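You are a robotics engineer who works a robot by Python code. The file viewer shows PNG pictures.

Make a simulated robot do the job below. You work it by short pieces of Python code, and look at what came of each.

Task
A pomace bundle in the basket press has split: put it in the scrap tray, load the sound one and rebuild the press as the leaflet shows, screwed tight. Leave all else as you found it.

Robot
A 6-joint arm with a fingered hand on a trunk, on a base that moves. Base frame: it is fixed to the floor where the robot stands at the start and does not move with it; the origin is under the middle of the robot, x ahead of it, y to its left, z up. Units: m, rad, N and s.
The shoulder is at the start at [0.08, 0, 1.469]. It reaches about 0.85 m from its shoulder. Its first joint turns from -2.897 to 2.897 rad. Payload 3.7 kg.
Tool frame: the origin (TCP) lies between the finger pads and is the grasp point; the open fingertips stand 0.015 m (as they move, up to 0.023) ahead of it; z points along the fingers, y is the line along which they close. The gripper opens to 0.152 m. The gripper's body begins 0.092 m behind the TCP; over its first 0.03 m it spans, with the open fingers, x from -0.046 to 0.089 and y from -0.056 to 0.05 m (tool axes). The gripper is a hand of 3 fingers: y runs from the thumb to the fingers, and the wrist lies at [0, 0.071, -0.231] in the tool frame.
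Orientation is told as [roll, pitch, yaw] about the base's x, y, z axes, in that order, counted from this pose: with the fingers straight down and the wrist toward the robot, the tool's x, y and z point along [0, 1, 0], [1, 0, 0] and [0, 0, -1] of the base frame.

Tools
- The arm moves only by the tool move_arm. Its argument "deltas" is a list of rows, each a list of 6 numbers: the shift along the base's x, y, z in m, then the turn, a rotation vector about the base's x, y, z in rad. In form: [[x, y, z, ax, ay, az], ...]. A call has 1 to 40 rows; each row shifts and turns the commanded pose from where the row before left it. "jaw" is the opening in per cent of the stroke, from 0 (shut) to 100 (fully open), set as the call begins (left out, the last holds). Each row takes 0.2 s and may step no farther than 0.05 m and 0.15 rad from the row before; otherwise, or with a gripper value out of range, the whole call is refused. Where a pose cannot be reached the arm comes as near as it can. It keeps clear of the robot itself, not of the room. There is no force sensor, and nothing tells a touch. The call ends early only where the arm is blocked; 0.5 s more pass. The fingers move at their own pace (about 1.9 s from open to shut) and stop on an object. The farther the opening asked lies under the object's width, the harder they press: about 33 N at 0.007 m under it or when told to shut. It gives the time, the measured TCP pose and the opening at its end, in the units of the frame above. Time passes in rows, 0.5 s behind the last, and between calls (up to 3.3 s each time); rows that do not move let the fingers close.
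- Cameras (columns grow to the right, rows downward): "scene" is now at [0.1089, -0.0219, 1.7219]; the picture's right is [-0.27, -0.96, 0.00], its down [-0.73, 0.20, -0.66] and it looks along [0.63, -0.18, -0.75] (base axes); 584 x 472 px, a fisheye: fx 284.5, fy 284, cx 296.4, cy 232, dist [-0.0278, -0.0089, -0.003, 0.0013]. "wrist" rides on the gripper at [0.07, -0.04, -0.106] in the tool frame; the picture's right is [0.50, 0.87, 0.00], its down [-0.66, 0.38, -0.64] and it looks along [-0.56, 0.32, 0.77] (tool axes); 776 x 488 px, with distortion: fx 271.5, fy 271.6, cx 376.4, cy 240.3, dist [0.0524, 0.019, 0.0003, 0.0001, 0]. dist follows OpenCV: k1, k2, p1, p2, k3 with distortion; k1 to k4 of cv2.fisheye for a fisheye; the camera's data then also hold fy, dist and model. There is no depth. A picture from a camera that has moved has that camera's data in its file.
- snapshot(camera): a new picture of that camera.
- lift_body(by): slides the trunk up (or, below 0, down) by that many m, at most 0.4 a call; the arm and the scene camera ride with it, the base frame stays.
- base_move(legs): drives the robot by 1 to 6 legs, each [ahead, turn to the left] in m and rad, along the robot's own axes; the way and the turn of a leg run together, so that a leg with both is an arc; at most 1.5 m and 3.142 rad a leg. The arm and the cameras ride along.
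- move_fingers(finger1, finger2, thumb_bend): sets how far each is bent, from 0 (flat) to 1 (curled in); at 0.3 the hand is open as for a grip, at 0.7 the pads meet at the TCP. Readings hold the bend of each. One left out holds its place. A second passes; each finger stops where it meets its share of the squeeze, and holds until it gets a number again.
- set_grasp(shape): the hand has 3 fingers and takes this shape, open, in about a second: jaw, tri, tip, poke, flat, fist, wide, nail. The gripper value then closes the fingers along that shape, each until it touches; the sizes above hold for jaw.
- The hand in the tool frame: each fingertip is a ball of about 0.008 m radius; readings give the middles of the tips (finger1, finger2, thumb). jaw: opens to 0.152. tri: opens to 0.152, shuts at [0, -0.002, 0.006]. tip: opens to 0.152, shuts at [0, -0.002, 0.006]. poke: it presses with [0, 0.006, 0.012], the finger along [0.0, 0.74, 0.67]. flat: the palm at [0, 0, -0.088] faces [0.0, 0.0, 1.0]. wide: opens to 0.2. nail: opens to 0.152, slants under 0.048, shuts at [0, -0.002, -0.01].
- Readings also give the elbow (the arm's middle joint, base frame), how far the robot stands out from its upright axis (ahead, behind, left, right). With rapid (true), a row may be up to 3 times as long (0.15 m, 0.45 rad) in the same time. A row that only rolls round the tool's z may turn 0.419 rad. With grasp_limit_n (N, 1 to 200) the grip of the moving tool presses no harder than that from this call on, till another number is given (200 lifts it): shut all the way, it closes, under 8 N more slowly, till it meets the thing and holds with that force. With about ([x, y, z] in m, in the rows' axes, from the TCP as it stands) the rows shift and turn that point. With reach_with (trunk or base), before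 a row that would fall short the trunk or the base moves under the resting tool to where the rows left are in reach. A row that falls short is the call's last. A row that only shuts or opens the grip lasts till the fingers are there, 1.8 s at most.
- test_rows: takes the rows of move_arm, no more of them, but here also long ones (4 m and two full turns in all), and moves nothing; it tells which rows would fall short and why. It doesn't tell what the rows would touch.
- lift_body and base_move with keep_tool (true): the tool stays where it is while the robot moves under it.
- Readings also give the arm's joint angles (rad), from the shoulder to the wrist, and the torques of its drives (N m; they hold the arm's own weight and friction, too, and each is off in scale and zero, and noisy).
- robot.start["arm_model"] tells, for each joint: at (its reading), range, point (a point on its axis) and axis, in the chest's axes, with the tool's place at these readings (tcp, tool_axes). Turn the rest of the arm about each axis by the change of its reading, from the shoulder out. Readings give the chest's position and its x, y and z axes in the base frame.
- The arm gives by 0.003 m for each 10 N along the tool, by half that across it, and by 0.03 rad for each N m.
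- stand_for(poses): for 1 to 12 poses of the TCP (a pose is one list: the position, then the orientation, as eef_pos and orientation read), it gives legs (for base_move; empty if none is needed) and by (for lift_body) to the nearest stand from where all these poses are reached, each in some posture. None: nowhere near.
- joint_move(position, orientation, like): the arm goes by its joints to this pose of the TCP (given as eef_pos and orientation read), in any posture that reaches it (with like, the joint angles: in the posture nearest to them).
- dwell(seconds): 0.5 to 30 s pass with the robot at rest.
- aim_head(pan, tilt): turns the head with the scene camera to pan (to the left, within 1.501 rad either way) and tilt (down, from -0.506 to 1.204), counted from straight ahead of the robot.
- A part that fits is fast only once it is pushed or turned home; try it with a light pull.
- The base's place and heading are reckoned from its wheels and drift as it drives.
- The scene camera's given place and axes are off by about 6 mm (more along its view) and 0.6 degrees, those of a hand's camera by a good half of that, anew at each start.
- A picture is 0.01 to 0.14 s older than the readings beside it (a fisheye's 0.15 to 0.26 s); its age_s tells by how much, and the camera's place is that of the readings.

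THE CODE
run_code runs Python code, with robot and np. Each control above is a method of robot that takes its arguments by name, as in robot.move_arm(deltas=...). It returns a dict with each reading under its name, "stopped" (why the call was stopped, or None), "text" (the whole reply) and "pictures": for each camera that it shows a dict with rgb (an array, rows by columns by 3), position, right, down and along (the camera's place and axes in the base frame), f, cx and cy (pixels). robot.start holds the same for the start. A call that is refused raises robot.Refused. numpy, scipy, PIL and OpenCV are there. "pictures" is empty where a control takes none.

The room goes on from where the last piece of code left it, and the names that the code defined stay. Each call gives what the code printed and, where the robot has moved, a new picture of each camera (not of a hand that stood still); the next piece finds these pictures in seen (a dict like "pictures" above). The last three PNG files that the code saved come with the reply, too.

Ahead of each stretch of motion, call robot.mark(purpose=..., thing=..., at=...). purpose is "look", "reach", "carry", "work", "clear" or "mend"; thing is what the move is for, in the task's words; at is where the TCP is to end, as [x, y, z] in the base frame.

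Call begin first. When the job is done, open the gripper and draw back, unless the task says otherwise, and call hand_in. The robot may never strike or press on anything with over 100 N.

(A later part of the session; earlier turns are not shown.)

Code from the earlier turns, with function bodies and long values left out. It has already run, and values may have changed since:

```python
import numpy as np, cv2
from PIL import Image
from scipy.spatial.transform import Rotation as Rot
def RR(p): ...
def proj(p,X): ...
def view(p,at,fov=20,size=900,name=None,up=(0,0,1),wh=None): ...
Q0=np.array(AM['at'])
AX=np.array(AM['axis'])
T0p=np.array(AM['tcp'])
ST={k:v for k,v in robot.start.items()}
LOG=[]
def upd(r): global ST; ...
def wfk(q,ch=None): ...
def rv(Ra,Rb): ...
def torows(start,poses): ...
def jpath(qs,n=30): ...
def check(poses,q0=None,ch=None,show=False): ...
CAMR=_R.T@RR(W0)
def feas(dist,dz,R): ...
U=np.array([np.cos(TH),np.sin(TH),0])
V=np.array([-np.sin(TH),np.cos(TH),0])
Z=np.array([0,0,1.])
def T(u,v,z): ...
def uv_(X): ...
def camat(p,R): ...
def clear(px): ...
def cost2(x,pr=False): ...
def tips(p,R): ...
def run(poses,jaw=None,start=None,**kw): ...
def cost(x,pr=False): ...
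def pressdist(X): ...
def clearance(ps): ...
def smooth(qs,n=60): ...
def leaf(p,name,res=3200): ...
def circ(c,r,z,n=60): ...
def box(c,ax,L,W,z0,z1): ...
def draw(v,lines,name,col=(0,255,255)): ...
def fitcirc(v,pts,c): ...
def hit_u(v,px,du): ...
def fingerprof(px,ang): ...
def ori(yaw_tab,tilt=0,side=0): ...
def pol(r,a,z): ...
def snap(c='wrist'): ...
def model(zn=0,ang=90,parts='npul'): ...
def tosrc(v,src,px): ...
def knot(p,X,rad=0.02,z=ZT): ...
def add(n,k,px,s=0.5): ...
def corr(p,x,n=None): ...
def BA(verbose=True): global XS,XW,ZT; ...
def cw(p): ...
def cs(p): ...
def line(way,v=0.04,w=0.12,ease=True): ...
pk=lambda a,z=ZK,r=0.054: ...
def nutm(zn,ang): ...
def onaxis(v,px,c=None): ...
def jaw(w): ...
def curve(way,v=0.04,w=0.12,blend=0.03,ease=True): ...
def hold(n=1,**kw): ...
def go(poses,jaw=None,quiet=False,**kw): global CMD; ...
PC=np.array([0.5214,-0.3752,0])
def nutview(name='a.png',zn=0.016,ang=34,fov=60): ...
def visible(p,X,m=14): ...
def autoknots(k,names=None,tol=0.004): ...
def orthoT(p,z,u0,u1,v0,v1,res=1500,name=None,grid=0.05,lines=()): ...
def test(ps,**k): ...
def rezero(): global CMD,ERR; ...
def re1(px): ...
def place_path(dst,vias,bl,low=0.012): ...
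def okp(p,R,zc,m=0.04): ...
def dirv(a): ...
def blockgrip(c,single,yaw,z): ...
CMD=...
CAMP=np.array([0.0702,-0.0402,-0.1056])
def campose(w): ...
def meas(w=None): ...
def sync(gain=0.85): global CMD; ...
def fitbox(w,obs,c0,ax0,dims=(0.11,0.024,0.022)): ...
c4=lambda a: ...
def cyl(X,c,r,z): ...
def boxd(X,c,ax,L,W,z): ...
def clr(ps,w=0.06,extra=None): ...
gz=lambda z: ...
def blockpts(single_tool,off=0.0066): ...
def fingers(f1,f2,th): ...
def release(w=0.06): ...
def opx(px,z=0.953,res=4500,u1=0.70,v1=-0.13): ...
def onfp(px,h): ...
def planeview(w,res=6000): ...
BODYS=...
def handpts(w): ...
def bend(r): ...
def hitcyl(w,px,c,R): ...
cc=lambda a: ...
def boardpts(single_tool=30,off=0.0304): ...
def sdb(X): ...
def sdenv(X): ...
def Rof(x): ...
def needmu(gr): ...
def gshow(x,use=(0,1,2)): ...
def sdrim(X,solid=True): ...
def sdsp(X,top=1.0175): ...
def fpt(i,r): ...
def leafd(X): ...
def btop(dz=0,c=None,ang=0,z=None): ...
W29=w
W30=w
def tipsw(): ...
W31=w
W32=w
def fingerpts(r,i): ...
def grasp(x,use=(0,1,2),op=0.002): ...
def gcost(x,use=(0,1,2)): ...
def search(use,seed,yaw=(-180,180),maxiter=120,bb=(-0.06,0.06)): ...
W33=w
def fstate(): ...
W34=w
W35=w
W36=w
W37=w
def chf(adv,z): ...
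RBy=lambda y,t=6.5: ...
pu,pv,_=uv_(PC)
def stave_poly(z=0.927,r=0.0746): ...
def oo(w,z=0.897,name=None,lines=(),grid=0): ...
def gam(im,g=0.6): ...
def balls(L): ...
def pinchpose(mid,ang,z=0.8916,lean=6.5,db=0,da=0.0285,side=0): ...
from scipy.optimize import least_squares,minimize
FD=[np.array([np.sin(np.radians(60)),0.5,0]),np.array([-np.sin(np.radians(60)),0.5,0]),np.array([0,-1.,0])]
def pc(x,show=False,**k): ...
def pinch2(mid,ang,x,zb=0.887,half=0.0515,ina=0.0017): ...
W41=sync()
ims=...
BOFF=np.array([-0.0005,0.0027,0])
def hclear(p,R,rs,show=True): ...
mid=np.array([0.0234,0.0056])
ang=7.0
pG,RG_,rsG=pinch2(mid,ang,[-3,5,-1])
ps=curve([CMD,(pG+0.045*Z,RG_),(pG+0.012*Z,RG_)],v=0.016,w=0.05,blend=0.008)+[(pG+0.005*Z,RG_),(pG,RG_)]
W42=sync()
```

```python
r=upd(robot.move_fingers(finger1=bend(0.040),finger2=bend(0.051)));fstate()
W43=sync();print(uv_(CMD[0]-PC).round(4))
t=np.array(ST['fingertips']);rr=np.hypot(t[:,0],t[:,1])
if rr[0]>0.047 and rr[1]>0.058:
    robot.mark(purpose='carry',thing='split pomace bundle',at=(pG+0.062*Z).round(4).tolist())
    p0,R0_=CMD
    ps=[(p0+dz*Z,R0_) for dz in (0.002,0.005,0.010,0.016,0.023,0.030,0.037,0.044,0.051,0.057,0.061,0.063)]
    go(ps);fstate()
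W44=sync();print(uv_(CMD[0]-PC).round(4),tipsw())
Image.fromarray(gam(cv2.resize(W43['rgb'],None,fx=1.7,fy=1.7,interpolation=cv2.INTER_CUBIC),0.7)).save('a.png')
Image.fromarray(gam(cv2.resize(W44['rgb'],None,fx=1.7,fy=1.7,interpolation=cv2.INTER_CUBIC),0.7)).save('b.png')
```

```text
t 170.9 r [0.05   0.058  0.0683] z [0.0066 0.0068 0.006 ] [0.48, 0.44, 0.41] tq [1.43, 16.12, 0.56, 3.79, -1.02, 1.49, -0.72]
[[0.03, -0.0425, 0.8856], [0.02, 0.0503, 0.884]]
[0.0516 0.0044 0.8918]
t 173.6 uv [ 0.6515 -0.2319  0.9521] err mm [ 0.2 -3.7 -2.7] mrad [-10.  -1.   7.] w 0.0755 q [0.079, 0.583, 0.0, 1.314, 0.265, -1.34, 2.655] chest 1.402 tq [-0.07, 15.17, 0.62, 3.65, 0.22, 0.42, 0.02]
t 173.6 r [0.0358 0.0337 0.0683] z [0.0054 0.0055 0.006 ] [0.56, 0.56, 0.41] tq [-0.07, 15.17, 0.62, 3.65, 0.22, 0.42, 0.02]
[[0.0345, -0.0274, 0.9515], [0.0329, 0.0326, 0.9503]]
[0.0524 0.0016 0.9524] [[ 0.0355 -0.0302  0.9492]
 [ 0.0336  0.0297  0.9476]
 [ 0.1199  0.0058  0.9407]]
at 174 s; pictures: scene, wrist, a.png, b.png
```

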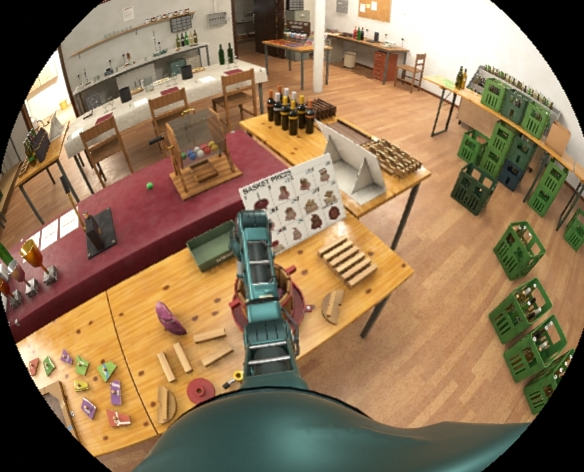

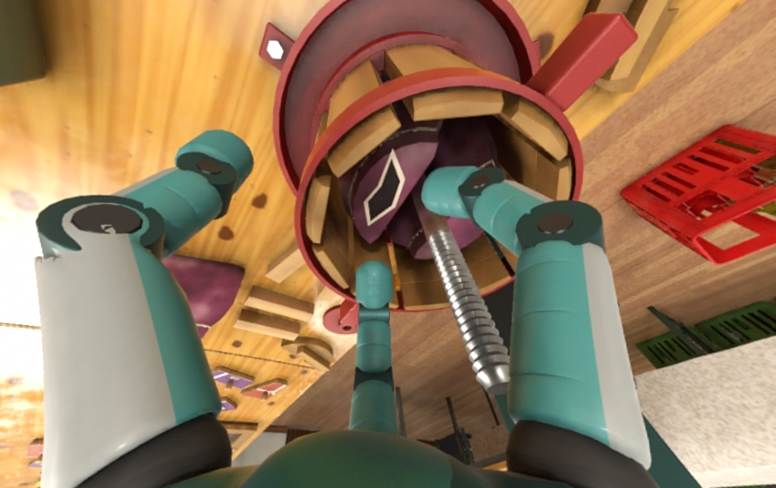

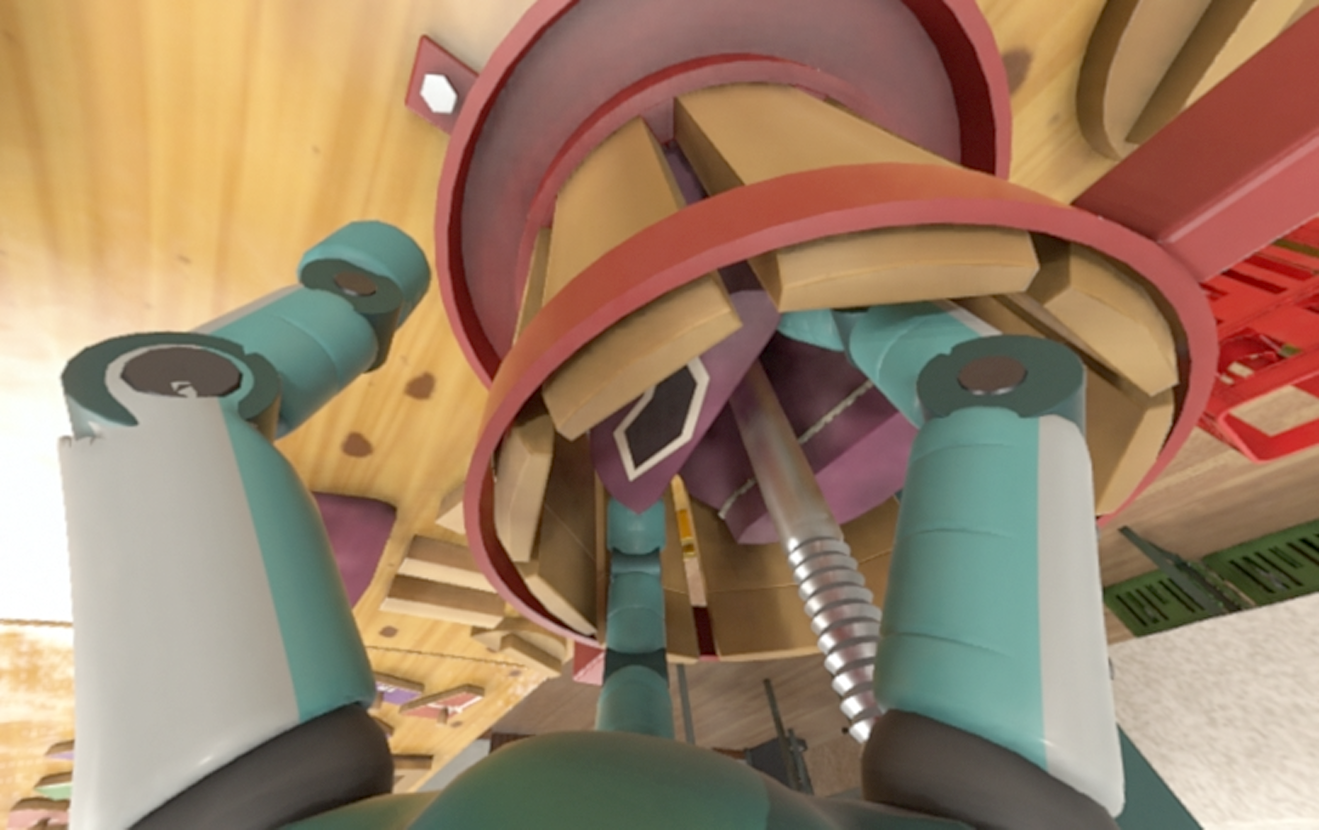

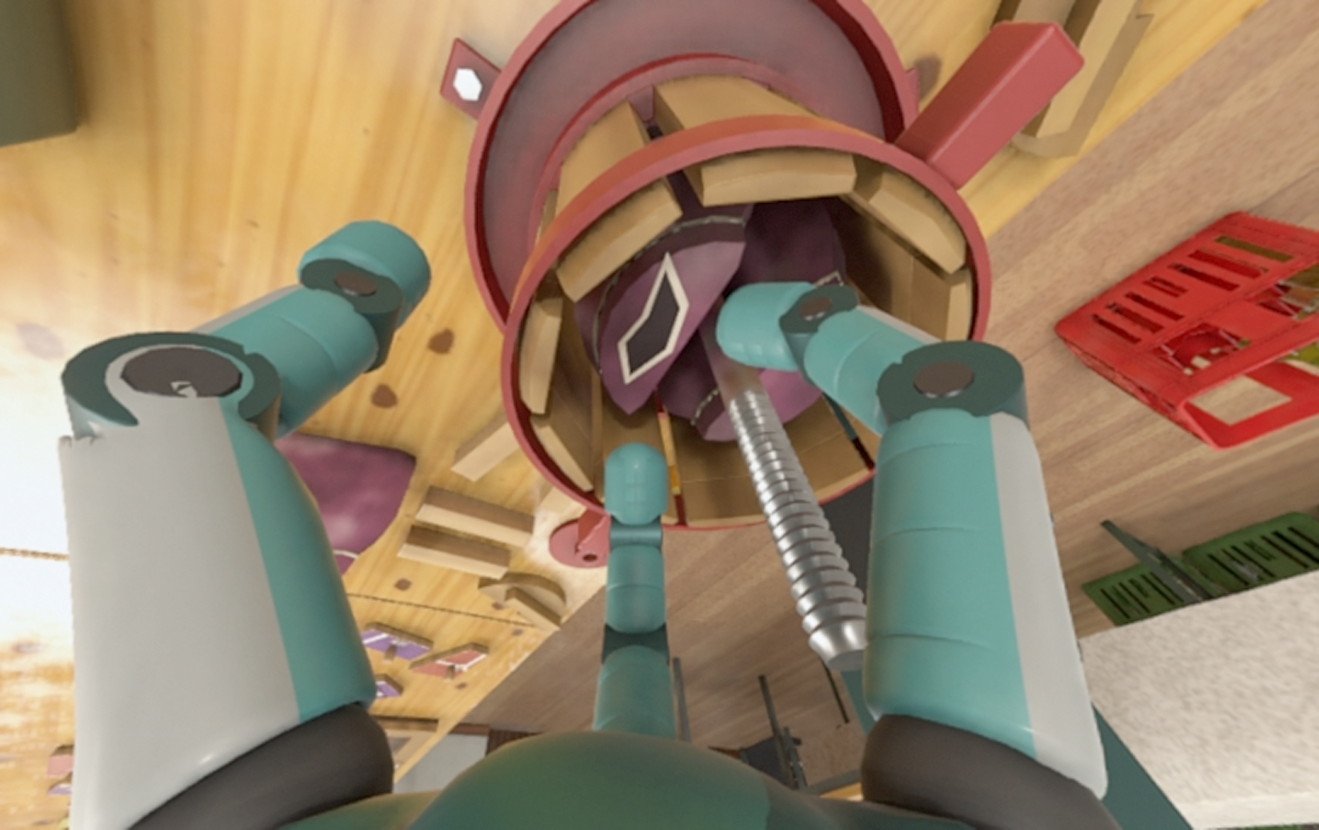

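```python
b43=[PC+T(0.030,-0.0425,0),PC+T(0.020,0.0503,0)]
ims=[gam(oo(W43,grid=0.01,lines=[circ(x,0.008,0.897) for x in b43])),gam(oo(W44,grid=0.01))]
Image.fromarray(np.vstack(ims)).save('a.png')
Image.fromarray(gam(orthoT(W44,0.927,pu-0.1,pu+0.1,pv-0.1,pv+0.1,res=4000,grid=0,lines=[stave_poly(),circ(PC,0.087,0.927)]),0.8)).save('b.png')
print(BODYS.round(3).tolist())
```

```text
[[0.0, 0.0, -0.138, 0.05], [0.072, -0.042, -0.115, 0.02], [0.05, -0.03, -0.13, 0.015], [0.0, 0.02, -0.17, 0.048], [0.0, 0.071, -0.231, 0.055], [0.034, 0.0, -0.108, 0.016], [0.034, 0.0, -0.125, 0.016], [0.031, 0.013, -0.108, 0.016], [0.031, 0.013, -0.125, 0.016], [0.024, 0.024, -0.108, 0.016], [0.024, 0.024, -0.125, 0.016], [0.013, 0.031, -0.108, 0.016], [0.013, 0.031, -0.125, 0.016], [0.0, 0.034, -0.108, 0.016], [0.0, 0.034, -0.125, 0.016], [-0.013, 0.031, -0.108, 0.016], [-0.013, 0.031, -0.125, 0.016], [-0.024, 0.024, -0.108, 0.016], [-0.024, 0.024, -0.125, 0.016], [-0.031, 0.013, -0.108, 0.016], [-0.031, 0.013, -0.125, 0.016], [-0.034, 0.0, -0.108, 0.016], [-0.034, 0.0, -0.125, 0.016], [-0.031, -0.013, -0.108, 0.016], [-0.031, -0.013, -0.125, 0.016], [-0.024, -0.024, -0.108, 0.016], [-0.024, -0.024, -0.125, 0.016], [-0.013, -0.031, -0.108, 0.016], [-0.013, -0.031, -0.125, 0.016], [-0.0, -0.034, -0.108, 0.016], [-0.0, -0.034, -0.125, 0.016], [0.013, -0.031, -0.108, 0.016], [0.013, -0.031, -0.125, 0.016], [0.024, -0.024, -0.108, 0.016], [0.024, -0.024, -0.125, 0.016], [0.031, -0.013, -0.108, 0.016], [0.031, -0.013, -0.125, 0.016]]
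at 174 s; pictures: a.png, b.png
```

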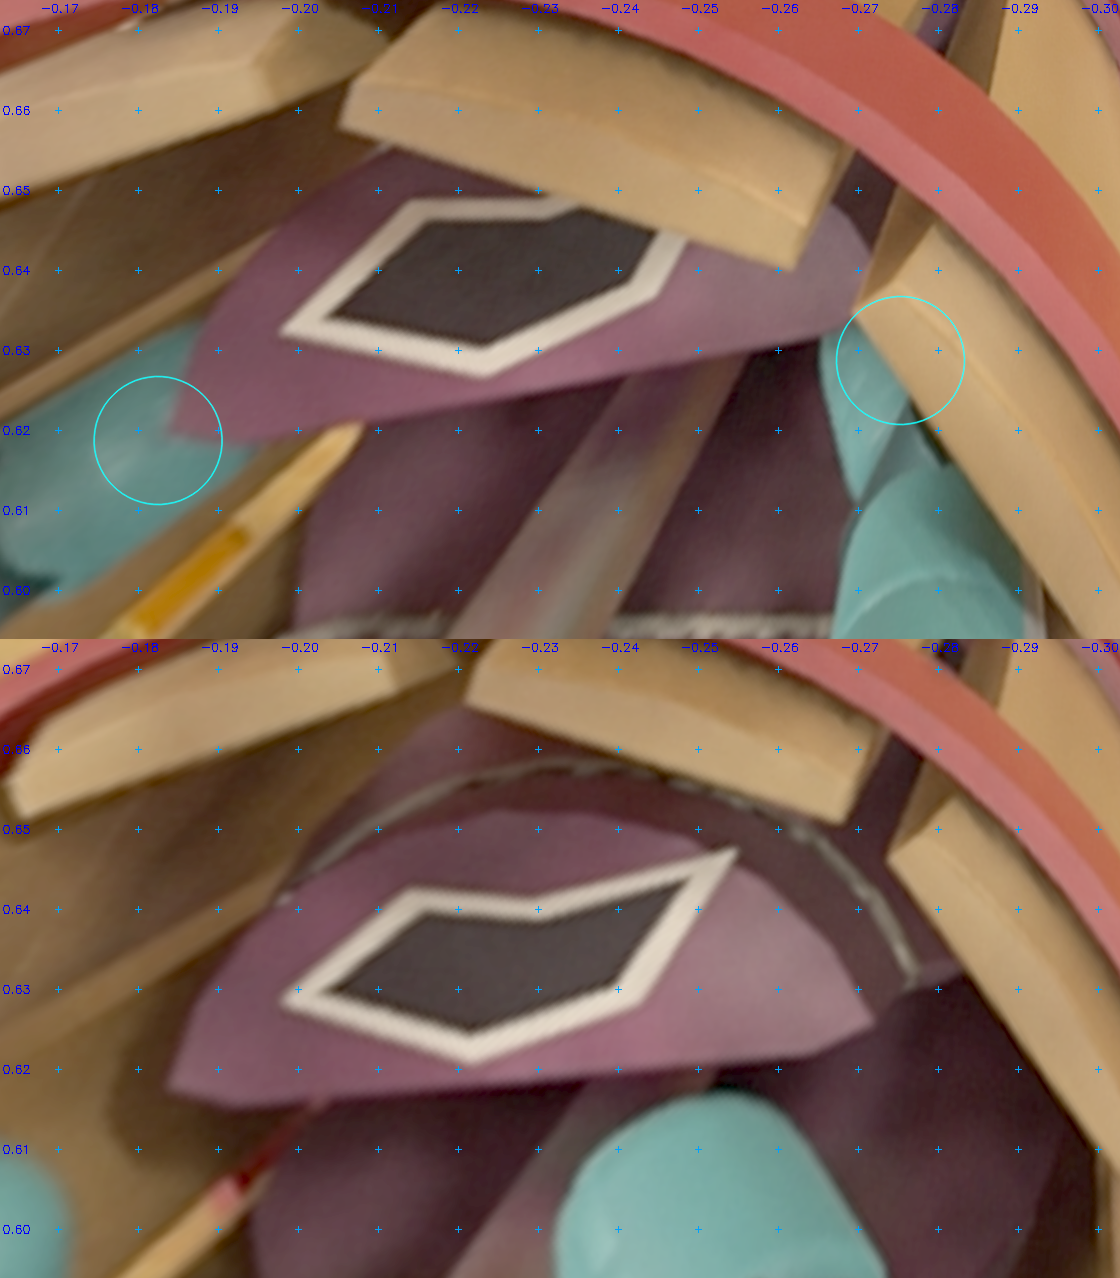

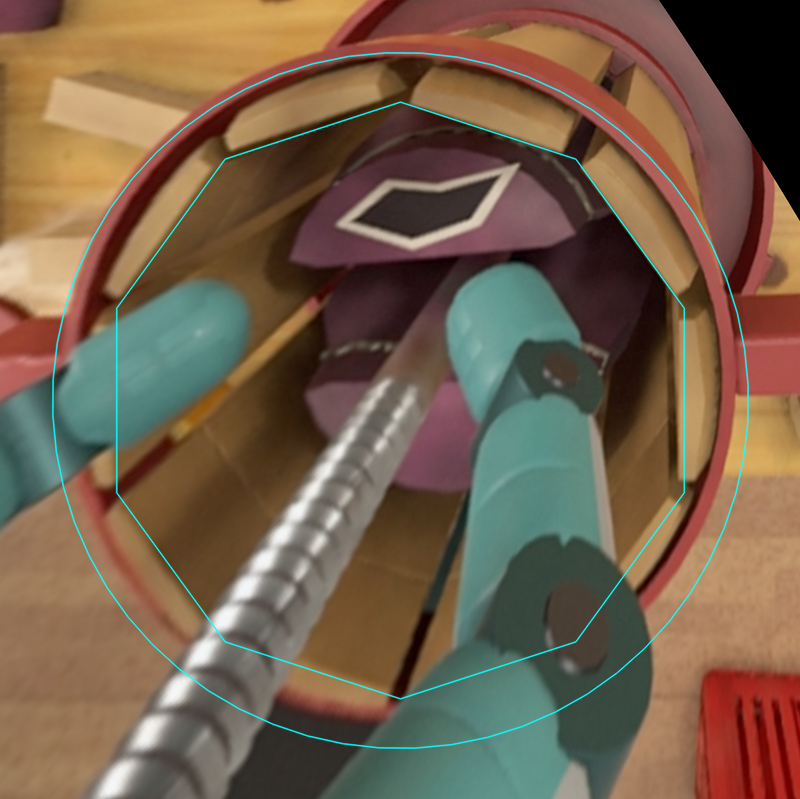

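```python
from scipy.ndimage import map_coordinates,gaussian_filter
# template from W41: bundle frame at ridge mid
m41=np.array([0.0233,0.0057]);a41=7.1
def bframe(x): # x=(a,b,z,yaw,ta,tb) -> origin, R (world)
    R=Rot.from_rotvec(x[4]*U+x[5]*V).as_matrix()@np.c_[dirv(np.degrees(x[3])),dirv(np.degrees(x[3])+90),Z]
    return PC+T(x[0],x[1],x[2]),R
x41=np.array([*m41,0.897,np.radians(a41),0,0])
def gray(w): 
    im=w['rgb'].astype(float)/255;return gaussian_filter(im[...,1]**0.8,0.5)
def samp(w,G,x,P):
    o,R=bframe(x);m=proj(w,o+P@R.T);return map_coordinates(G,[m[:,1],m[:,0]],order=1,mode='nearest')
ee,nn=np.meshgrid(np.arange(-0.004,0.03,0.0004),np.arange(-0.036,0.036,0.0004),indexing='ij')
PA=np.c_[ee.ravel(),nn.ravel(),0*ee.ravel()]
G41=gray(W41);t41=samp(W41,G41,x41,PA).reshape(ee.shape)
mk=cv2.dilate((t41>0.62).astype(np.uint8),np.ones((7,7)))>0
mk&=(np.hypot(ee+0.0184,nn)<0.0478)&(ee>-0.0028)
PT=PA[mk.ravel()];tv=t41[mk];print(len(PT))
def fitb(w,x0,free=(0,1,2,3,4,5),occ=None):
    G=gray(w);x=np.array(x0,float);best=None
    for da in np.arange(-0.008,0.0081,0.002):
        for db in np.arange(-0.008,0.0081,0.002):
            s=samp(w,G,x+[da,db,0,0,0,0],PT);c=np.corrcoef(s,tv)[0,1]
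            if best is None or c>best[0]: best=(c,da,db)
    x[:2]+=best[1:];fr=list(free);sc=np.array([1e-3,1e-3,1e-3,.02,.03,.03])
    def res(y):
        xx=x.copy();xx[fr]+=y[:-2]*sc[fr];return samp(w,G,xx,PT)*y[-2]+y[-1]-tv
    s=least_squares(res,np.r_[np.zeros(len(fr)),1,0],loss='cauchy',f_scale=0.06,diff_step=None,jac='3-point',x_scale=1)
    x[fr]+=s.x[:-2]*sc[fr];return x,np.median(np.abs(s.fun))
def toolof(w):
    # tool pose that belongs to a calibrated picture
    M=RR(w);R=M@CWR.T;return w['position']-R@CWP,R
w=snap();p_,R_=meas(w);w2=dict(w);M=R_@CAMR;w2.update(position=p_+R_@CAMP,right=M[:,0],down=M[:,1],along=M[:,2]);w2=cw(w2)
CWR=R_.T@RR(w2);CWP=R_.T@(w2['position']-p_);print(CWP)
TL={round(r['time_s'],1):r for r in LOG}
FB={}
for n,w,tt,x0 in (('W31',W31,152.7,[0.021,-0.001,0.897,0,0,0]),('W32',W32,154.8,[0.022,-0.002,0.897,0,0,0]),('W33',W33,156.1,[0.022,-0.002,0.897,0,0,0]),('W34',W34,157.0,[0.022,-0.002,0.897,0,0,0]),('W35',W35,157.7,[0.022,-0.002,0.898,0,0,0]),('W36',W36,159.2,[0.022,-0.002,0.91,0,0,0]),('W37',W37,160.8,[0.022,0,0.966,0,0,0]),('W41',W41,167.9,x41),('W42',W42,169.8,x41),('W43',W43,170.9,x41+[0.007,0,0,0.04,0,0.07]),('W44',W44,173.6,x41-[0,0.001,0,0.03,0,0])):
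    x,e=fitb(w,x0);FB[n]=x;p,R=toolof(w);o,Rb=bframe(x)
    tb=(p+np.array(TL[tt]['fingertips'])@R.T-o)@Rb
    print(n,(x[:3]*1e3).round(1),np.degrees(x[3:]).round(1),'res %.3f'%e,'balls',(tb[:2]*1e3).round(1).tolist())
```

```text
3971
[ 0.0705 -0.0388 -0.1057]
W31 [ 22.3   1.8 895.6] [-0.1  0.5  1. ] res 0.029 balls [[3.5, -51.8, -3.8], [3.9, 50.4, -5.7]]
W32 [ 19.8  -0.9 896.4] [-0.2  0.4  0.3] res 0.019 balls [[3.7, -55.6, 16.2], [3.1, 58.4, 13.6]]
W33 [ 20.4  -0.6 896.1] [-0.3  0.3  0.5] res 0.028 balls [[-1.4, -54.0, -6.3], [-2.5, 58.3, -8.3]]
W34 [ 20.9  -2.1 896. ] [0.8 0.2 0.7] res 0.029 balls [[-1.6, -51.7, -6.9], [1.3, 50.4, -7.9]]
W35 [ 21.4  -2.4 897.2] [0.3 0.8 1.7] res 0.029 balls [[-1.9, -51.9, -6.4], [2.1, 50.7, -7.0]]
W36 [ 22.   -4.1 908.9] [ 0.8 -0.3  1.5] res 0.023 balls [[-3.1, -50.9, -7.6], [1.2, 50.9, -6.9]]
W37 [ 23.1  -1.7 964.4] [ 0.6 -0.   1.3] res 0.034 balls [[-3.8, -50.5, -7.0], [1.1, 51.2, -7.0]]
W41 [ 23.3   5.7 897. ] [7.1 0.  0. ] res 0.000 balls [[-0.6, -58.2, 53.8], [1.4, 53.1, 53.9]]
W42 [ 23.    6.1 895.6] [6.9 0.2 0.5] res 0.028 balls [[-1.4, -54.0, -9.3], [-2.1, 54.7, -10.4]]
W43 [ 30.2   2.4 898. ] [9.1 2.2 4.9] res 0.050 balls [[-7.7, -42.1, -8.1], [-2.6, 51.0, -13.6]]
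W44 [ 22.4   5.2 895.8] [ 5.4 -0.3 -0. ] res 0.014 balls [[9.9, -37.3, 52.8], [13.5, 22.6, 51.4]]
at 174 s; pictures: none, as the robot has not moved
```

```python
TP=np.array([r['fingertips'] for r in LOG if 'fingertips' in r]);TP=TP[np.r_[True,np.abs(np.diff(TP,axis=0)).max((1,2))>0]]
for i in range(3):
    lat=TP[:,i]@np.cross([0,0,1],FD[i]);rr=TP[:,i]@FD[i];k=(rr>0.04)&(rr<0.075)
    print(i,'lat %.2f sd %.2f z %.2f sd %.2f'%(lat[k].mean()*1e3,lat[k].std()*1e3,TP[k,i,2].mean()*1e3,TP[k,i,2].std()*1e3),k.sum())
def idealtips(rs): return np.array([FD[i]*rs[i]+[0,0,0.0062] for i in range(3)])
def radii(L=None): return np.array([np.array((L or ST)['fingertips'])[i]@FD[i] for i in range(3)])
def inhand(w,x0,rs=None,name=''):
    x,e=fitb(w,x0);p,R=toolof(w);o,Rb=bframe(x);rs=radii() if rs is None else rs
    tb=(p+idealtips(rs)@R.T-o)@Rb;D=np.array(FD)@R.T@Rb
    et=[tb[i,0]+D[i,0]*((-1,1)[i]*0.0525-tb[i,1])/D[i,1] for i in (0,1)]
    rt=[rs[i]+((-1,1)[i]*0.0525-tb[i,1])/D[i,1] for i in (0,1)]
    print(name,(x[:3]*1e3).round(1),np.degrees(x[3:]).round(1),'res %.3f'%e,'balls',(tb*1e3).round(1).tolist(),'e at touch',(np.array(et)*1e3).round(1),'r touch',np.round(rt,4))
    return dict(x=x,tb=tb,et=np.array(et),rt=np.array(rt),D=D,res=e)
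for n,w,tt in (('W31',W31,152.7),('W33',W33,156.1),('W34',W34,157.0),('W35',W35,157.7),('W36',W36,159.2),('W37',W37,160.8),('W42',W42,169.8),('W43',W43,170.9)):
    inhand(w,FB[n],radii(TL[tt]),n)
```

```text
0 lat 0.02 sd 0.35 z 6.17 sd 0.50 15
1 lat 0.10 sd 0.34 z 6.45 sd 0.71 14
2 lat -0.10 sd 0.16 z 5.96 sd 0.31 16
W31 [ 22.3   1.8 895.6] [-0.1  0.5  1. ] res 0.029 balls [[3.5, -51.8, -3.8], [3.6, 50.2, -4.7], [100.6, -1.2, -8.7]] e at touch [3.  2.3] r touch [0.0596 0.0617]
W33 [ 20.4  -0.6 896.1] [-0.3  0.3  0.5] res 0.028 balls [[-0.6, -54.5, -7.0], [-2.5, 58.3, -7.2], [97.9, 1.9, -17.1]] e at touch [0.5 0.8] r touch [0.0619 0.0594]
W34 [ 20.9  -2.1 896. ] [0.8 0.2 0.7] res 0.029 balls [[-1.4, -51.8, -6.6], [1.9, 50.7, -7.2], [96.8, 0.3, -16.3]] e at touch [-1.8  0.9] r touch [0.0622 0.0591]
W35 [ 21.4  -2.4 897.2] [0.3 0.8 1.7] res 0.029 balls [[-1.6, -52.0, -5.6], [1.8, 50.5, -6.5], [96.7, 1.7, -14.3]] e at touch [-1.8  0.6] r touch [0.0628 0.0584]
W36 [ 22.   -4.1 908.9] [ 0.8 -0.3  1.5] res 0.023 balls [[-2.8, -51.0, -6.7], [1.6, 51.1, -6.6], [95.9, 2.0, -15.2]] e at touch [-3.6  0.8] r touch [0.064  0.0573]
W37 [ 23.   -1.7 964.4] [ 0.6 -0.   1.3] res 0.034 balls [[-3.4, -50.7, -6.1], [1.5, 51.4, -6.6], [95.5, 1.8, -15.5]] e at touch [-4.5  0.8] r touch [0.0644 0.0569]
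W42 [ 23.    6.1 895.6] [6.9 0.2 0.5] res 0.028 balls [[-1.6, -53.9, -9.2], [-2.2, 54.7, -11.1], [95.8, -11.7, -17.3]] e at touch [-0.7 -1.1] r touch [0.0538 0.0672]
W43 [ 30.2   2.4 898. ] [9.1 2.2 4.9] res 0.050 balls [[-7.6, -42.1, -7.7], [-2.3, 51.2, -13.0], [89.5, -8.5, -10.4]] e at touch [-15.1  -2.8] r touch [0.0628 0.0595]
at 174 s; pictures: none, as the robot has not moved
```

```python
for n in ('W28','W29','W30'): print(n,uv_(globals()[n]['position']-PC).round(4))
inhand(W30,[0.0238,0.001,0.897,0,0,0],radii(TL[151.8]),'W30');inhand(W29,[0.0238,0.001,0.897,0,0,0],radii(TL[150.1]),'W29')
# close views of both ends
def endview(w,x,sgn,fov=22):
    o,Rb=bframe(x);return gam(view(w,o+Rb@np.array([0,sgn*0.046,-0.006]),fov=fov,size=500)['rgb'],0.55)
Image.fromarray(np.vstack([np.hstack([endview(W37,FB['W37'],s,24 if s>0 else 36) for s in (1,-1)]),np.hstack([endview(W36,FB['W36'],s,24 if s>0 else 36) for s in (1,-1)]),np.hstack([endview(W44,FB['W44'],s,24 if s>0 else 30) for s in (1,-1)])])).save('a.png')
```

```text
W28 [ 0.1    -0.0694  1.1661]
W29 [ 0.1048 -0.07    1.0341]
W30 [ 0.1007 -0.0696  0.9993]
W30 [ 22.4   1.8 895.7] [-0.1  0.4  0.7] res 0.024 balls [[-0.1, -58.2, -3.4], [-0.2, 56.6, -4.6], [100.6, -1.5, -8.9]] e at touch [3.2 2.2] r touch [0.0593 0.0619]
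W29 [ 23.7   1.  896.6] [0.2 0.1 0.4] res 0.024 balls [[1.9, -58.2, 30.3], [1.6, 56.0, 29.9], [102.3, -1.0, 24.5]] e at touch [5.2 3.7] r touch [0.0593 0.062 ]
at 174 s; pictures: a.png
```

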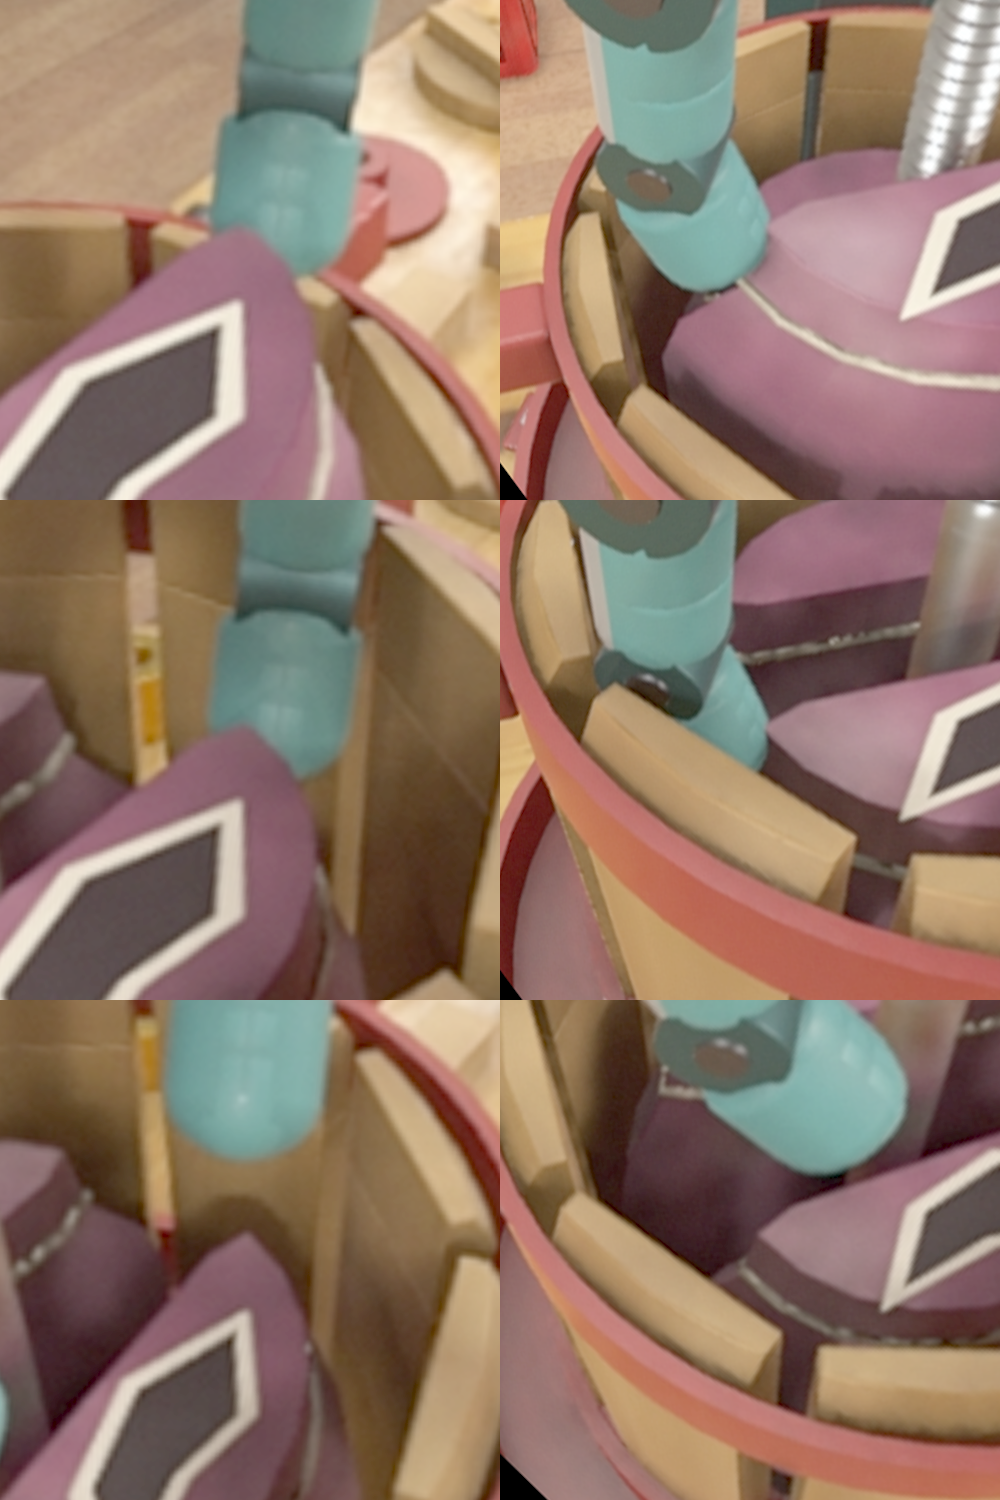

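```python
BOFF=np.array([0.001,0.003,0])
def pinch3(xb,x,e=(0.0022,0.0014),dep=0.008):
    o,Rb=bframe([xb[0],xb[1],xb[2],xb[3],0,0]);ev,nv=Rb[:,0],Rb[:,1]
    R=Rot.from_rotvec(np.radians(x[2])*ev).as_matrix()@Rot.from_rotvec(np.radians(x[1])*nv).as_matrix()@ori(180+np.degrees(xb[3])+x[0])
    def res(y):
        tb=(y[:3]+idealtips([y[3],y[4],0.06])@R.T-o)@Rb
        return np.r_[tb[0,:2]-[e[0],-0.0525],tb[1,:2]-[e[1],0.0525],max(tb[:2,2])+dep]
    y=least_squares(res,np.r_[o+0.03*ev,0.06,0.06],x_scale=0.01).x
    return y[:3],R,y[3:]
xb=FB['W44']
for dy in (1,0,-1,-2,-3):
    out=[]
    for lean in (2,3,4,5):
        for side in (-2,-1,0,1,2):
            p,R,rs=pinch3(xb,[dy,lean,side]);m=[]
            for dz in (0,0.012):
                o=hclear(p+dz*Z,R,[rs[0]+0.0025,rs[1]+0.0025,0.067],False);m+=[o[0][0],o[1][0],o[3][2]-2.5]
            out.append((min(m),lean,side,uv_(p-PC).round(4),rs.round(4),np.round(m,1)))
    print(dy,max(out,key=lambda x:x[0]))
```

```text
1 (np.float64(-0.5169674424313555), 3, 0, array([0.0545, 0.0096, 0.8924]), array([0.0617, 0.0596]), array([-0.5, -0.4,  1.1,  0. , -0.1,  1.1]))
0 (np.float64(-0.5166794499090882), 3, -1, array([0.0547, 0.0076, 0.8915]), array([0.0598, 0.0614]), array([-0.2, -0.5,  1.2,  0.3, -0.1,  1.2]))
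-1 (np.float64(-0.451753098614352), 3, -1, array([0.0549, 0.0055, 0.8916]), array([0.058 , 0.0632]), array([-0.5,  0.1,  1. ,  0.1,  0.2,  1. ]))
-2 (np.float64(-0.1021711219755389), 3, -2, array([0.0549, 0.0035, 0.8908]), array([0.0561, 0.0651]), array([-0.1,  0.4,  0.9,  0.4,  0.5,  0.9]))
-3 (np.float64(-0.3055782132124693), 3, -2, array([0.0549, 0.0014, 0.8909]), array([0.0543, 0.0668]), array([-0.3,  1.3,  0.6,  0.3,  1.3,  0.6]))
at 174 s; pictures: none, as the robot has not moved
```

```python
XP=[-2,3.2,-1.5]
pG,RG_,rsG=pinch3(xb,XP);print(uv_(pG-PC).round(4),rsG.round(4))
robot.mark(purpose='mend',thing='split pomace bundle',at=pG.round(4).tolist())
fingers(bend(rsG[0]+0.0028),bend(rsG[1]+0.0028),bend(0.056))
ps=curve([CMD,(pG+0.045*Z,RG_),(pG+0.012*Z,RG_)],v=0.016,w=0.05,blend=0.008)+[(pG+0.005*Z,RG_),(pG,RG_)]
go(ps)
W45=sync()
print(uv_(CMD[0]-PC).round(4),np.degrees(rv(CMD[1],RG_)).round(2));fstate()
h45=inhand(W45,xb)
Image.fromarray(gam(cv2.resize(W45['rgb'],None,fx=1.7,fy=1.7,interpolation=cv2.INTER_CUBIC),0.7)).save('b.png')
```

```text
[0.0549 0.0034 0.8911] [0.0561 0.0651]
t 174.5 tips r [0.0589 0.0691 0.0575] z [0.006  0.0068 0.0068] bend [0.43, 0.38, 0.44] w 0.0863
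t 176.4 uv [ 0.6536 -0.2291  0.8931] err mm [-0.1  0.2  2. ] mrad [ 4.  4. -1.] w 0.0861 q [0.077, 0.553, 0.0, 1.133, 0.291, -1.114, 2.601] chest 1.402 tq [-0.4, 14.99, 0.44, 3.59, 0.48, 0.52, 0.0]
[-0.1029  0.0312  0.8687] [-0.17 -0.17  0.08]
t 176.4 r [0.0589 0.0696 0.057 ] z [0.006  0.0072 0.0061] [0.43, 0.38, 0.43] tq [-0.4, 14.99, 0.44, 3.59, 0.48, 0.52, 0.0]
[[-0.1292, -0.0218, 0.8658], [-0.1412, 0.0893, 0.862]]
 [ 47.2  53.  804.9] [ 169.7 -106.8 -142.8] res 0.174 balls [[-31.2, 214.9, -53.1], [-135.4, 175.5, -48.3], [-43.4, 115.4, -47.6]] e at touch [-229.   943.7] r touch [-0.2742 -1.0166]
at 176 s; pictures: scene, wrist, b.png
```

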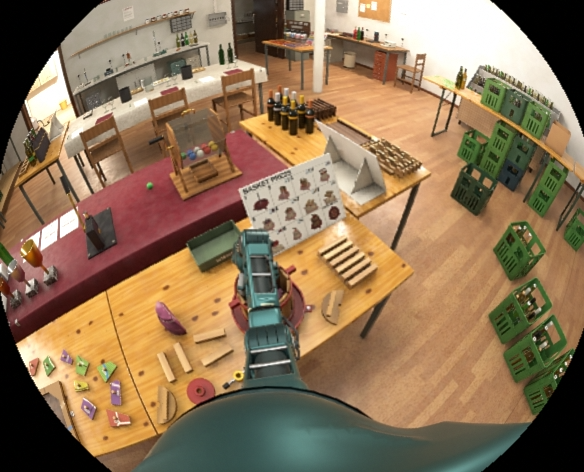

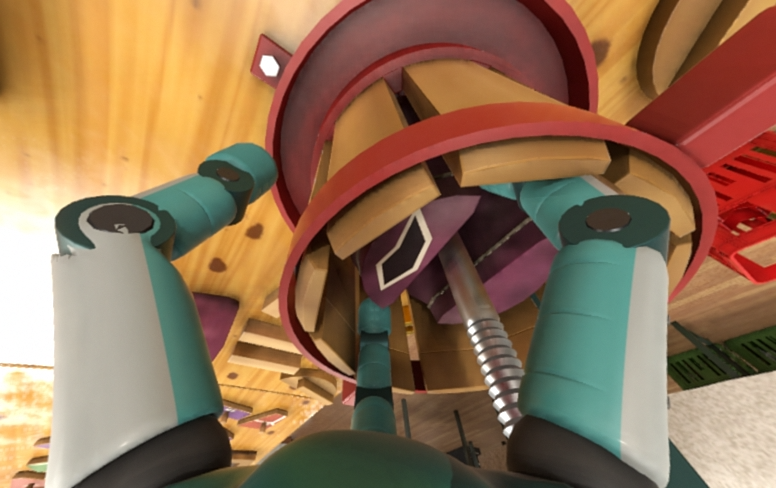

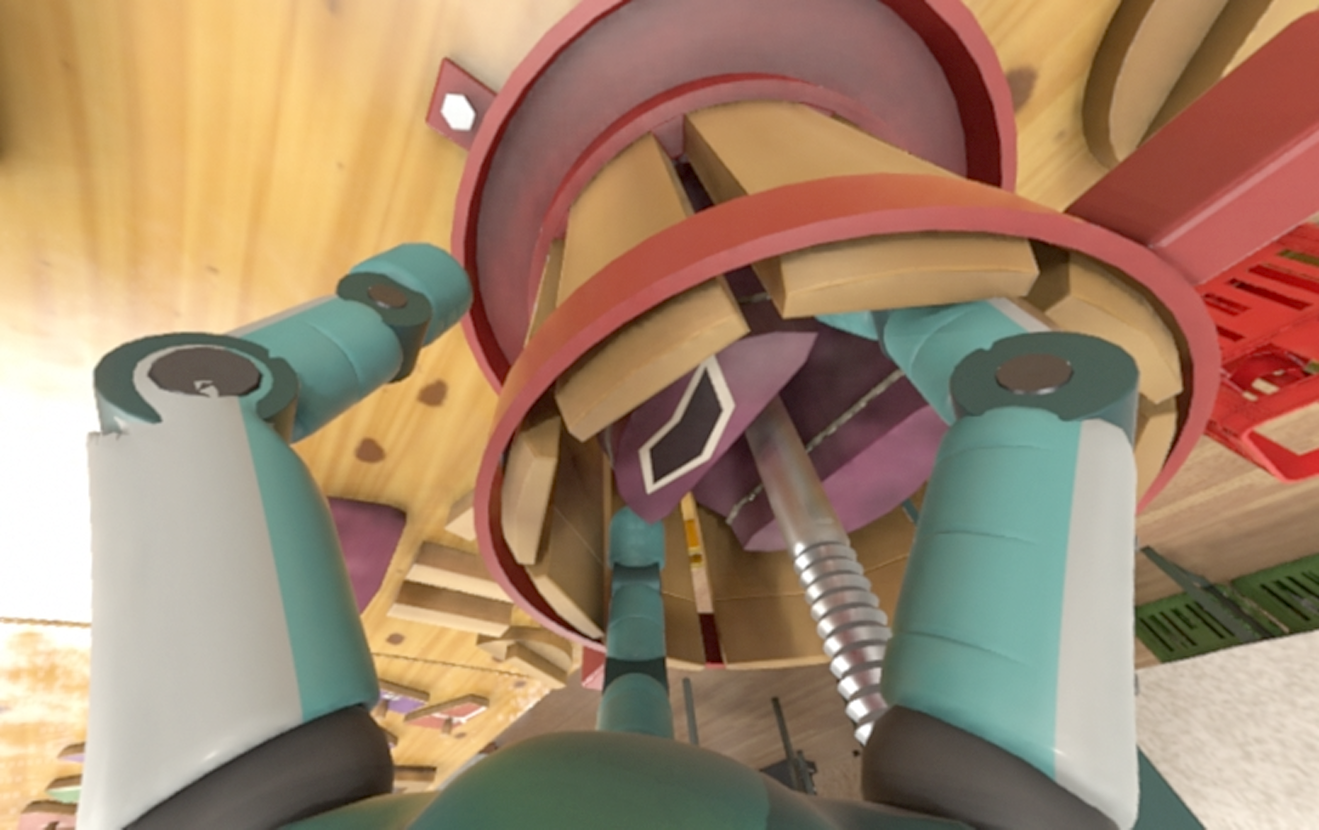

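```python
TPL=PT.copy()
PT=np.array(robot.start['arm_model']['point'],float)
print(np.abs(AX-np.array(robot.start['arm_model']['axis'])).max(),np.abs(Q0-np.array(robot.start['arm_model']['at'])).max(),T0p)
E=[]
for r in LOG:
    if 'joint angles' in r:
        p,R,_=wfk(np.array(r['joint angles']),(np.array(r['chest position']),np.array(r['chest axes']).T));E.append(p-np.array(r['eef_pos']))
print('fk err mean',np.mean(E,0).round(4),'sd',np.std(E,0).round(4))
def fitb(w,x0,free=(0,1,2,3,4,5),occ=None):
    G=gray(w);x=np.array(x0,float);best=None
    for da in np.arange(-0.008,0.0081,0.002):
        for db in np.arange(-0.008,0.0081,0.002):
            s=samp(w,G,x+[da,db,0,0,0,0],TPL);c=np.corrcoef(s,TPLV)[0,1]
            if best is None or c>best[0]: best=(c,da,db)
    x[:2]+=best[1:];fr=list(free);sc=np.array([1e-3,1e-3,1e-3,.02,.03,.03])
    def res(y):
        xx=x.copy();xx[fr]+=y[:-2]*sc[fr];return samp(w,G,xx,TPL)*y[-2]+y[-1]-TPLV
    s=least_squares(res,np.r_[np.zeros(len(fr)),1,0],loss='cauchy',f_scale=0.06,jac='3-point')
    x[fr]+=s.x[:-2]*sc[fr];return x,np.median(np.abs(s.fun))
TPLV=tv.copy()
import types
used=set()
def cn(c):
    s=set(c.co_names)
    for k in c.co_consts:
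        if isinstance(k,types.CodeType): s|=cn(k)
    return s
for k,f in list(globals().items()):
    if isinstance(f,types.FunctionType) and f.__globals__ is globals(): used|={n for n in cn(f.__code__) if n in globals() and not callable(globals()[n]) and not isinstance(globals()[n],types.ModuleType)}
print(sorted(used))
CMD=(pG.copy(),RG_.copy())
W45=sync();print(uv_(CMD[0]-PC).round(4),np.degrees(rv(CMD[1],RG_)).round(2))
h45=inhand(W45,xb)
```

```text
0.0 0.0 [ 0.3274  0.0343 -0.6706]
fk err mean [0.0001 0.0003 0.    ] sd [0.0009 0.0008 0.0009]
['AX', 'BODY', 'BODYS', 'BOFF', 'BR', 'BSH', 'BUN', 'CAMP', 'CAMR', 'CMD', 'CT', 'CWP', 'CWR', 'E3', 'ERR', 'FA', 'FD', 'FJ', 'FK1', 'FK2', 'FP', 'FR', 'HP', 'IDX', 'KN', 'LF', 'LN', 'LOG', 'MIR', 'OBS', 'OFFB', 'PC', 'PICS', 'PP', 'PT', 'PTS', 'Q0', 'R0', 'RC', 'RG', 'RGRID', 'SD', 'SN', 'ST', 'T0R', 'T0p', 'TH', 'THUMB', 'TL', 'TOP', 'TPL', 'TPLV', 'TR', 'U', 'V', 'W0', 'W1', 'WTS', 'XS', 'XW', 'Z', 'ZB', 'ZT', 'ang', 'ch', 'chF', 'ct', 'e1', 'fw', 'g', 'mid', 'n1', 'pu', 'pv', 'qL', 'qc', 'qs', 'r_', 'robot', 'v1', 'x']
[0.0548 0.0031 0.892 ] [-0.17 -0.17  0.08]
 [ 21.3   5.8 896. ] [5.  0.2 0.4] res 0.022 balls [[1.9, -55.9, -6.7], [-0.1, 55.5, -9.6], [89.7, -7.6, -12.7]] e at touch [3.9 1.5] r touch [0.055  0.0662]
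at 176 s; pictures: none, as the robot has not moved
```

```python
piv=CMD[0]+CMD[1]@idealtips(radii())[1]
dR=Rot.from_rotvec(np.radians(-0.85)*Z+np.radians(0.7)*dirv(5)).as_matrix()
tgt=(piv+dR@(CMD[0]-piv)-0.0003*Z,dR@CMD[1])
hclear(*tgt,radii())
go([tgt])
W46=sync();h46=inhand(W46,h45['x'])
```

```text
f1 rim -0.3[8] sp 32.5 | f2 rim 0.6[6] sp 34.4 | th rim 13.9[0] sp 78.7 | body rim 52.5[0] sp 3.0
t 177.1 uv [ 0.6532 -0.2295  0.8905] err mm [ 0.7  0.6 -0.5] mrad [ 5. -1.  2.] w 0.086 q [0.084, 0.553, 0.0, 1.127, 0.304, -1.112, 2.606] chest 1.402 tq [-0.71, 14.35, 0.42, 3.65, 0.63, 0.27, 0.15]
 [ 21.4   5.6 895.8] [5.1 0.2 0.5] res 0.023 balls [[0.1, -56.0, -9.0], [-0.7, 56.0, -10.1], [89.4, -8.9, -13.9]] e at touch [2.4 1.1] r touch [0.0548 0.0663]
at 177 s; pictures: scene, wrist
```

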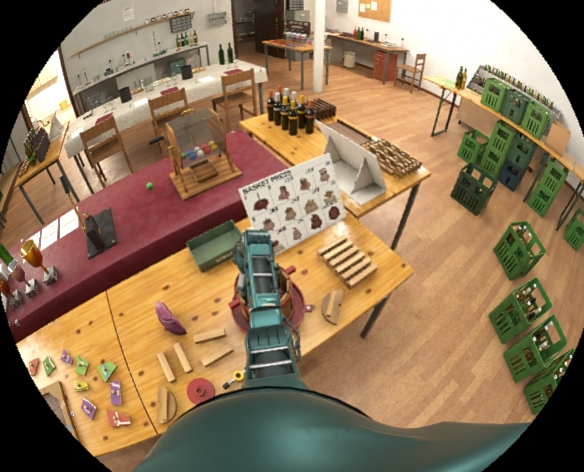

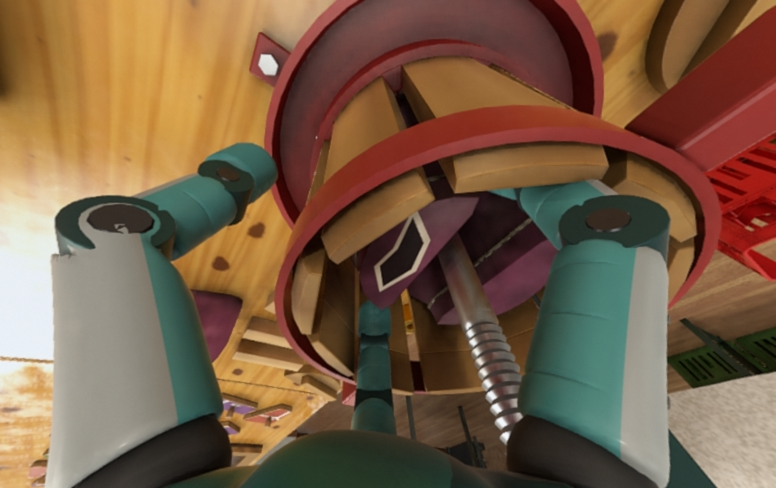

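```python
upd(robot.move_fingers(finger1=bend(0.0543),finger2=bend(0.0650)));fstate()
W47=sync();h47=inhand(W47,h46['x'])
```

```text
t 179.0 r [0.0547 0.0666 0.0578] z [0.0059 0.007  0.0072] [0.45, 0.4, 0.43] tq [-0.87, 12.69, 0.6, 3.42, 0.64, 0.18, 0.09]
[[0.0273, -0.0457, 0.8869], [0.0173, 0.058, 0.8851]]
 [ 21.5   5.7 896.6] [ 5.7 -0.2  0.5] res 0.026 balls [[1.2, -52.3, -9.5], [1.1, 52.8, -9.7], [88.7, -9.8, -13.8]] e at touch [1.1 1.2] r touch [0.0548 0.0662]
at 179 s; pictures: scene, wrist
```

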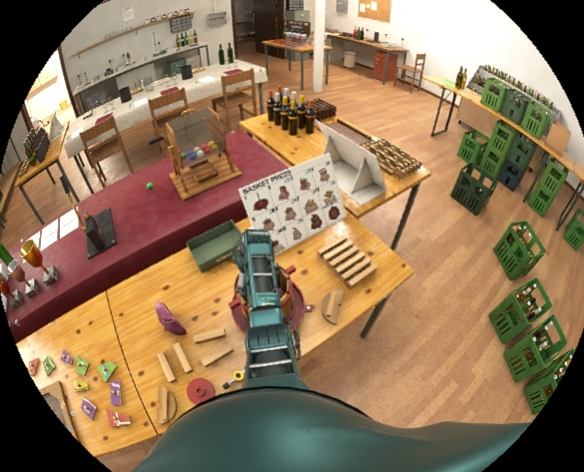

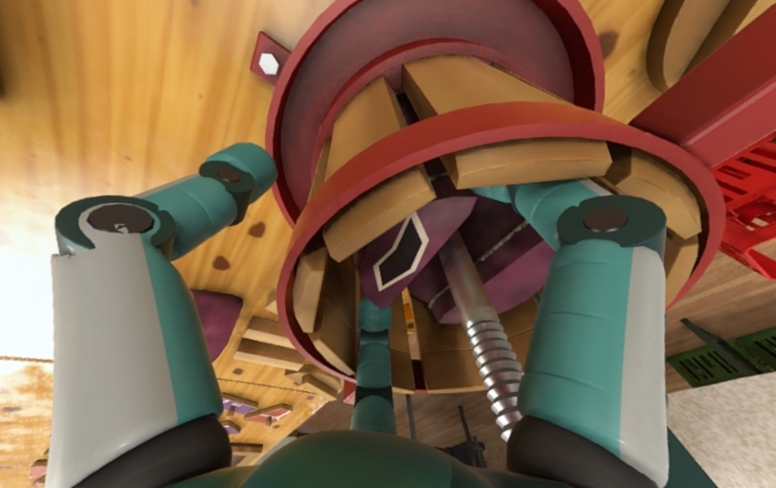

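```python
def thumbtouch(h,rs):
    P=h['tb'][2];D=h['D'][2]
    def gap(r):
        X=P+D*(r-rs[2]);hh=np.clip(-X[2]/0.048,0,1);return np.hypot(X[0]+0.0184+0.0054*hh,X[1])-(0.0486+0.0144*hh)-0.0075
    from scipy.optimize import brentq
    return brentq(gap,-0.01,0.05)
def bendx(r): return bend(r) if r>=0.008 else 0.7+(0.008-r)*5
upd(robot.move_fingers(finger1=bend(0.044),finger2=bend(0.055)));fstate()
W48=sync();h48=inhand(W48,h47['x'],name='squeezed');tb=h48['tb']
ok=tb[1,1]-tb[0,1]>0.099 and -0.0016<tb[0,0]<0.0042 and -0.0016<tb[1,0]<0.0036 and h48['res']<0.045
print('ok',ok)
if ok:
    p0,R0_=CMD
    robot.mark(purpose='carry',thing='split pomace bundle',at=(p0+0.06*Z).round(4).tolist())
    go([(p0+dz*Z+0.001*U*min(1,dz/0.03),R0_) for dz in (0.003,0.008,0.015,0.023,0.031,0.039,0.047,0.054,0.058,0.06)]);fstate()
    W49=sync();rs=radii()
    if rs[0]+rs[1]>0.108:
        h49=inhand(W49,h48['x']+[0.001,0,0.058,0,0,0],name='lifted');rt=thumbtouch(h49,rs);print('thumb touch',rt,'thumb z',tipsw()[2])
        if h49['res']<0.05 and tipsw()[2][2]>0.9375:
            upd(robot.move_fingers(thumb_bend=bendx(rt+0.001)));fstate()
            W50=sync();h50=inhand(W50,h49['x'],name='thumb');print('gap',radii()[2]-thumbtouch(h50,radii()))
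w=snap();Image.fromarray(gam(cv2.resize(w['rgb'],None,fx=1.7,fy=1.7,interpolation=cv2.INTER_CUBIC),0.7)).save('b.png')
```

```text
t 179.8 r [0.0557 0.0658 0.0578] z [0.0069 0.0048 0.0072] [0.45, 0.4, 0.43] tq [-1.96, 12.41, 0.52, 3.18, 0.97, 0.14, 0.33]
[[0.0277, -0.0474, 0.8865], [0.0171, 0.0573, 0.8879]]
squeezed [ 21.4   5.6 895.7] [5.6 0.1 0.3] res 0.023 balls [[0.7, -52.9, -8.9], [1.1, 52.4, -10.5], [88.6, -9.4, -14.1]] e at touch [1.  1.1] r touch [0.0551 0.066 ]
ok True
t 182.1 uv [ 0.6543 -0.2282  0.9481] err mm [ 1.8  1.7 -2.6] mrad [ 1. -6. -1.] w 0.0802 q [0.08, 0.567, 0.0, 1.323, 0.278, -1.306, 2.674] chest 1.403 tq [-0.54, 17.73, 0.56, 4.99, 0.23, 0.51, 0.04]
t 182.1 r [0.0522 0.0673 0.0578] z [0.0069 0.0058 0.0072] [0.47, 0.39, 0.44] tq [-0.54, 17.73, 0.56, 4.99, 0.23, 0.51, 0.04]
[[0.0297, -0.0438, 0.946], [0.0183, 0.0596, 0.9459]]
lifted [ 25.2   8.7 951.9] [ 7.8 -0.3  3.1] res 0.031 balls [[0.1, -51.6, -7.8], [2.1, 52.2, -8.7], [87.8, -14.4, -8.0]] e at touch [-0.6  1.9] r touch [0.0533 0.0677]
thumb touch 0.008219985062330641 thumb z [0.1132 0.0064 0.9384]
t 183.8 r [0.0522 0.0673 0.0098] z [0.0069 0.0058 0.0057] [0.47, 0.39, 0.69] tq [0.25, 17.44, 0.55, 4.93, 0.3, 0.48, 0.03]
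[[0.0314, -0.0426, 0.9437], [0.0201, 0.0608, 0.9439]]
thumb [ 24.7   7.9 953.1] [ 7.8 -0.2  2.7] res 0.030 balls [[0.2, -51.8, -7.4], [2.2, 51.9, -8.7], [40.1, -10.1, -8.2]] e at touch [-0.3  1.9] r touch [0.053 0.068]
gap 0.0017173479434671839
at 184 s; pictures: scene, wrist, b.png
```

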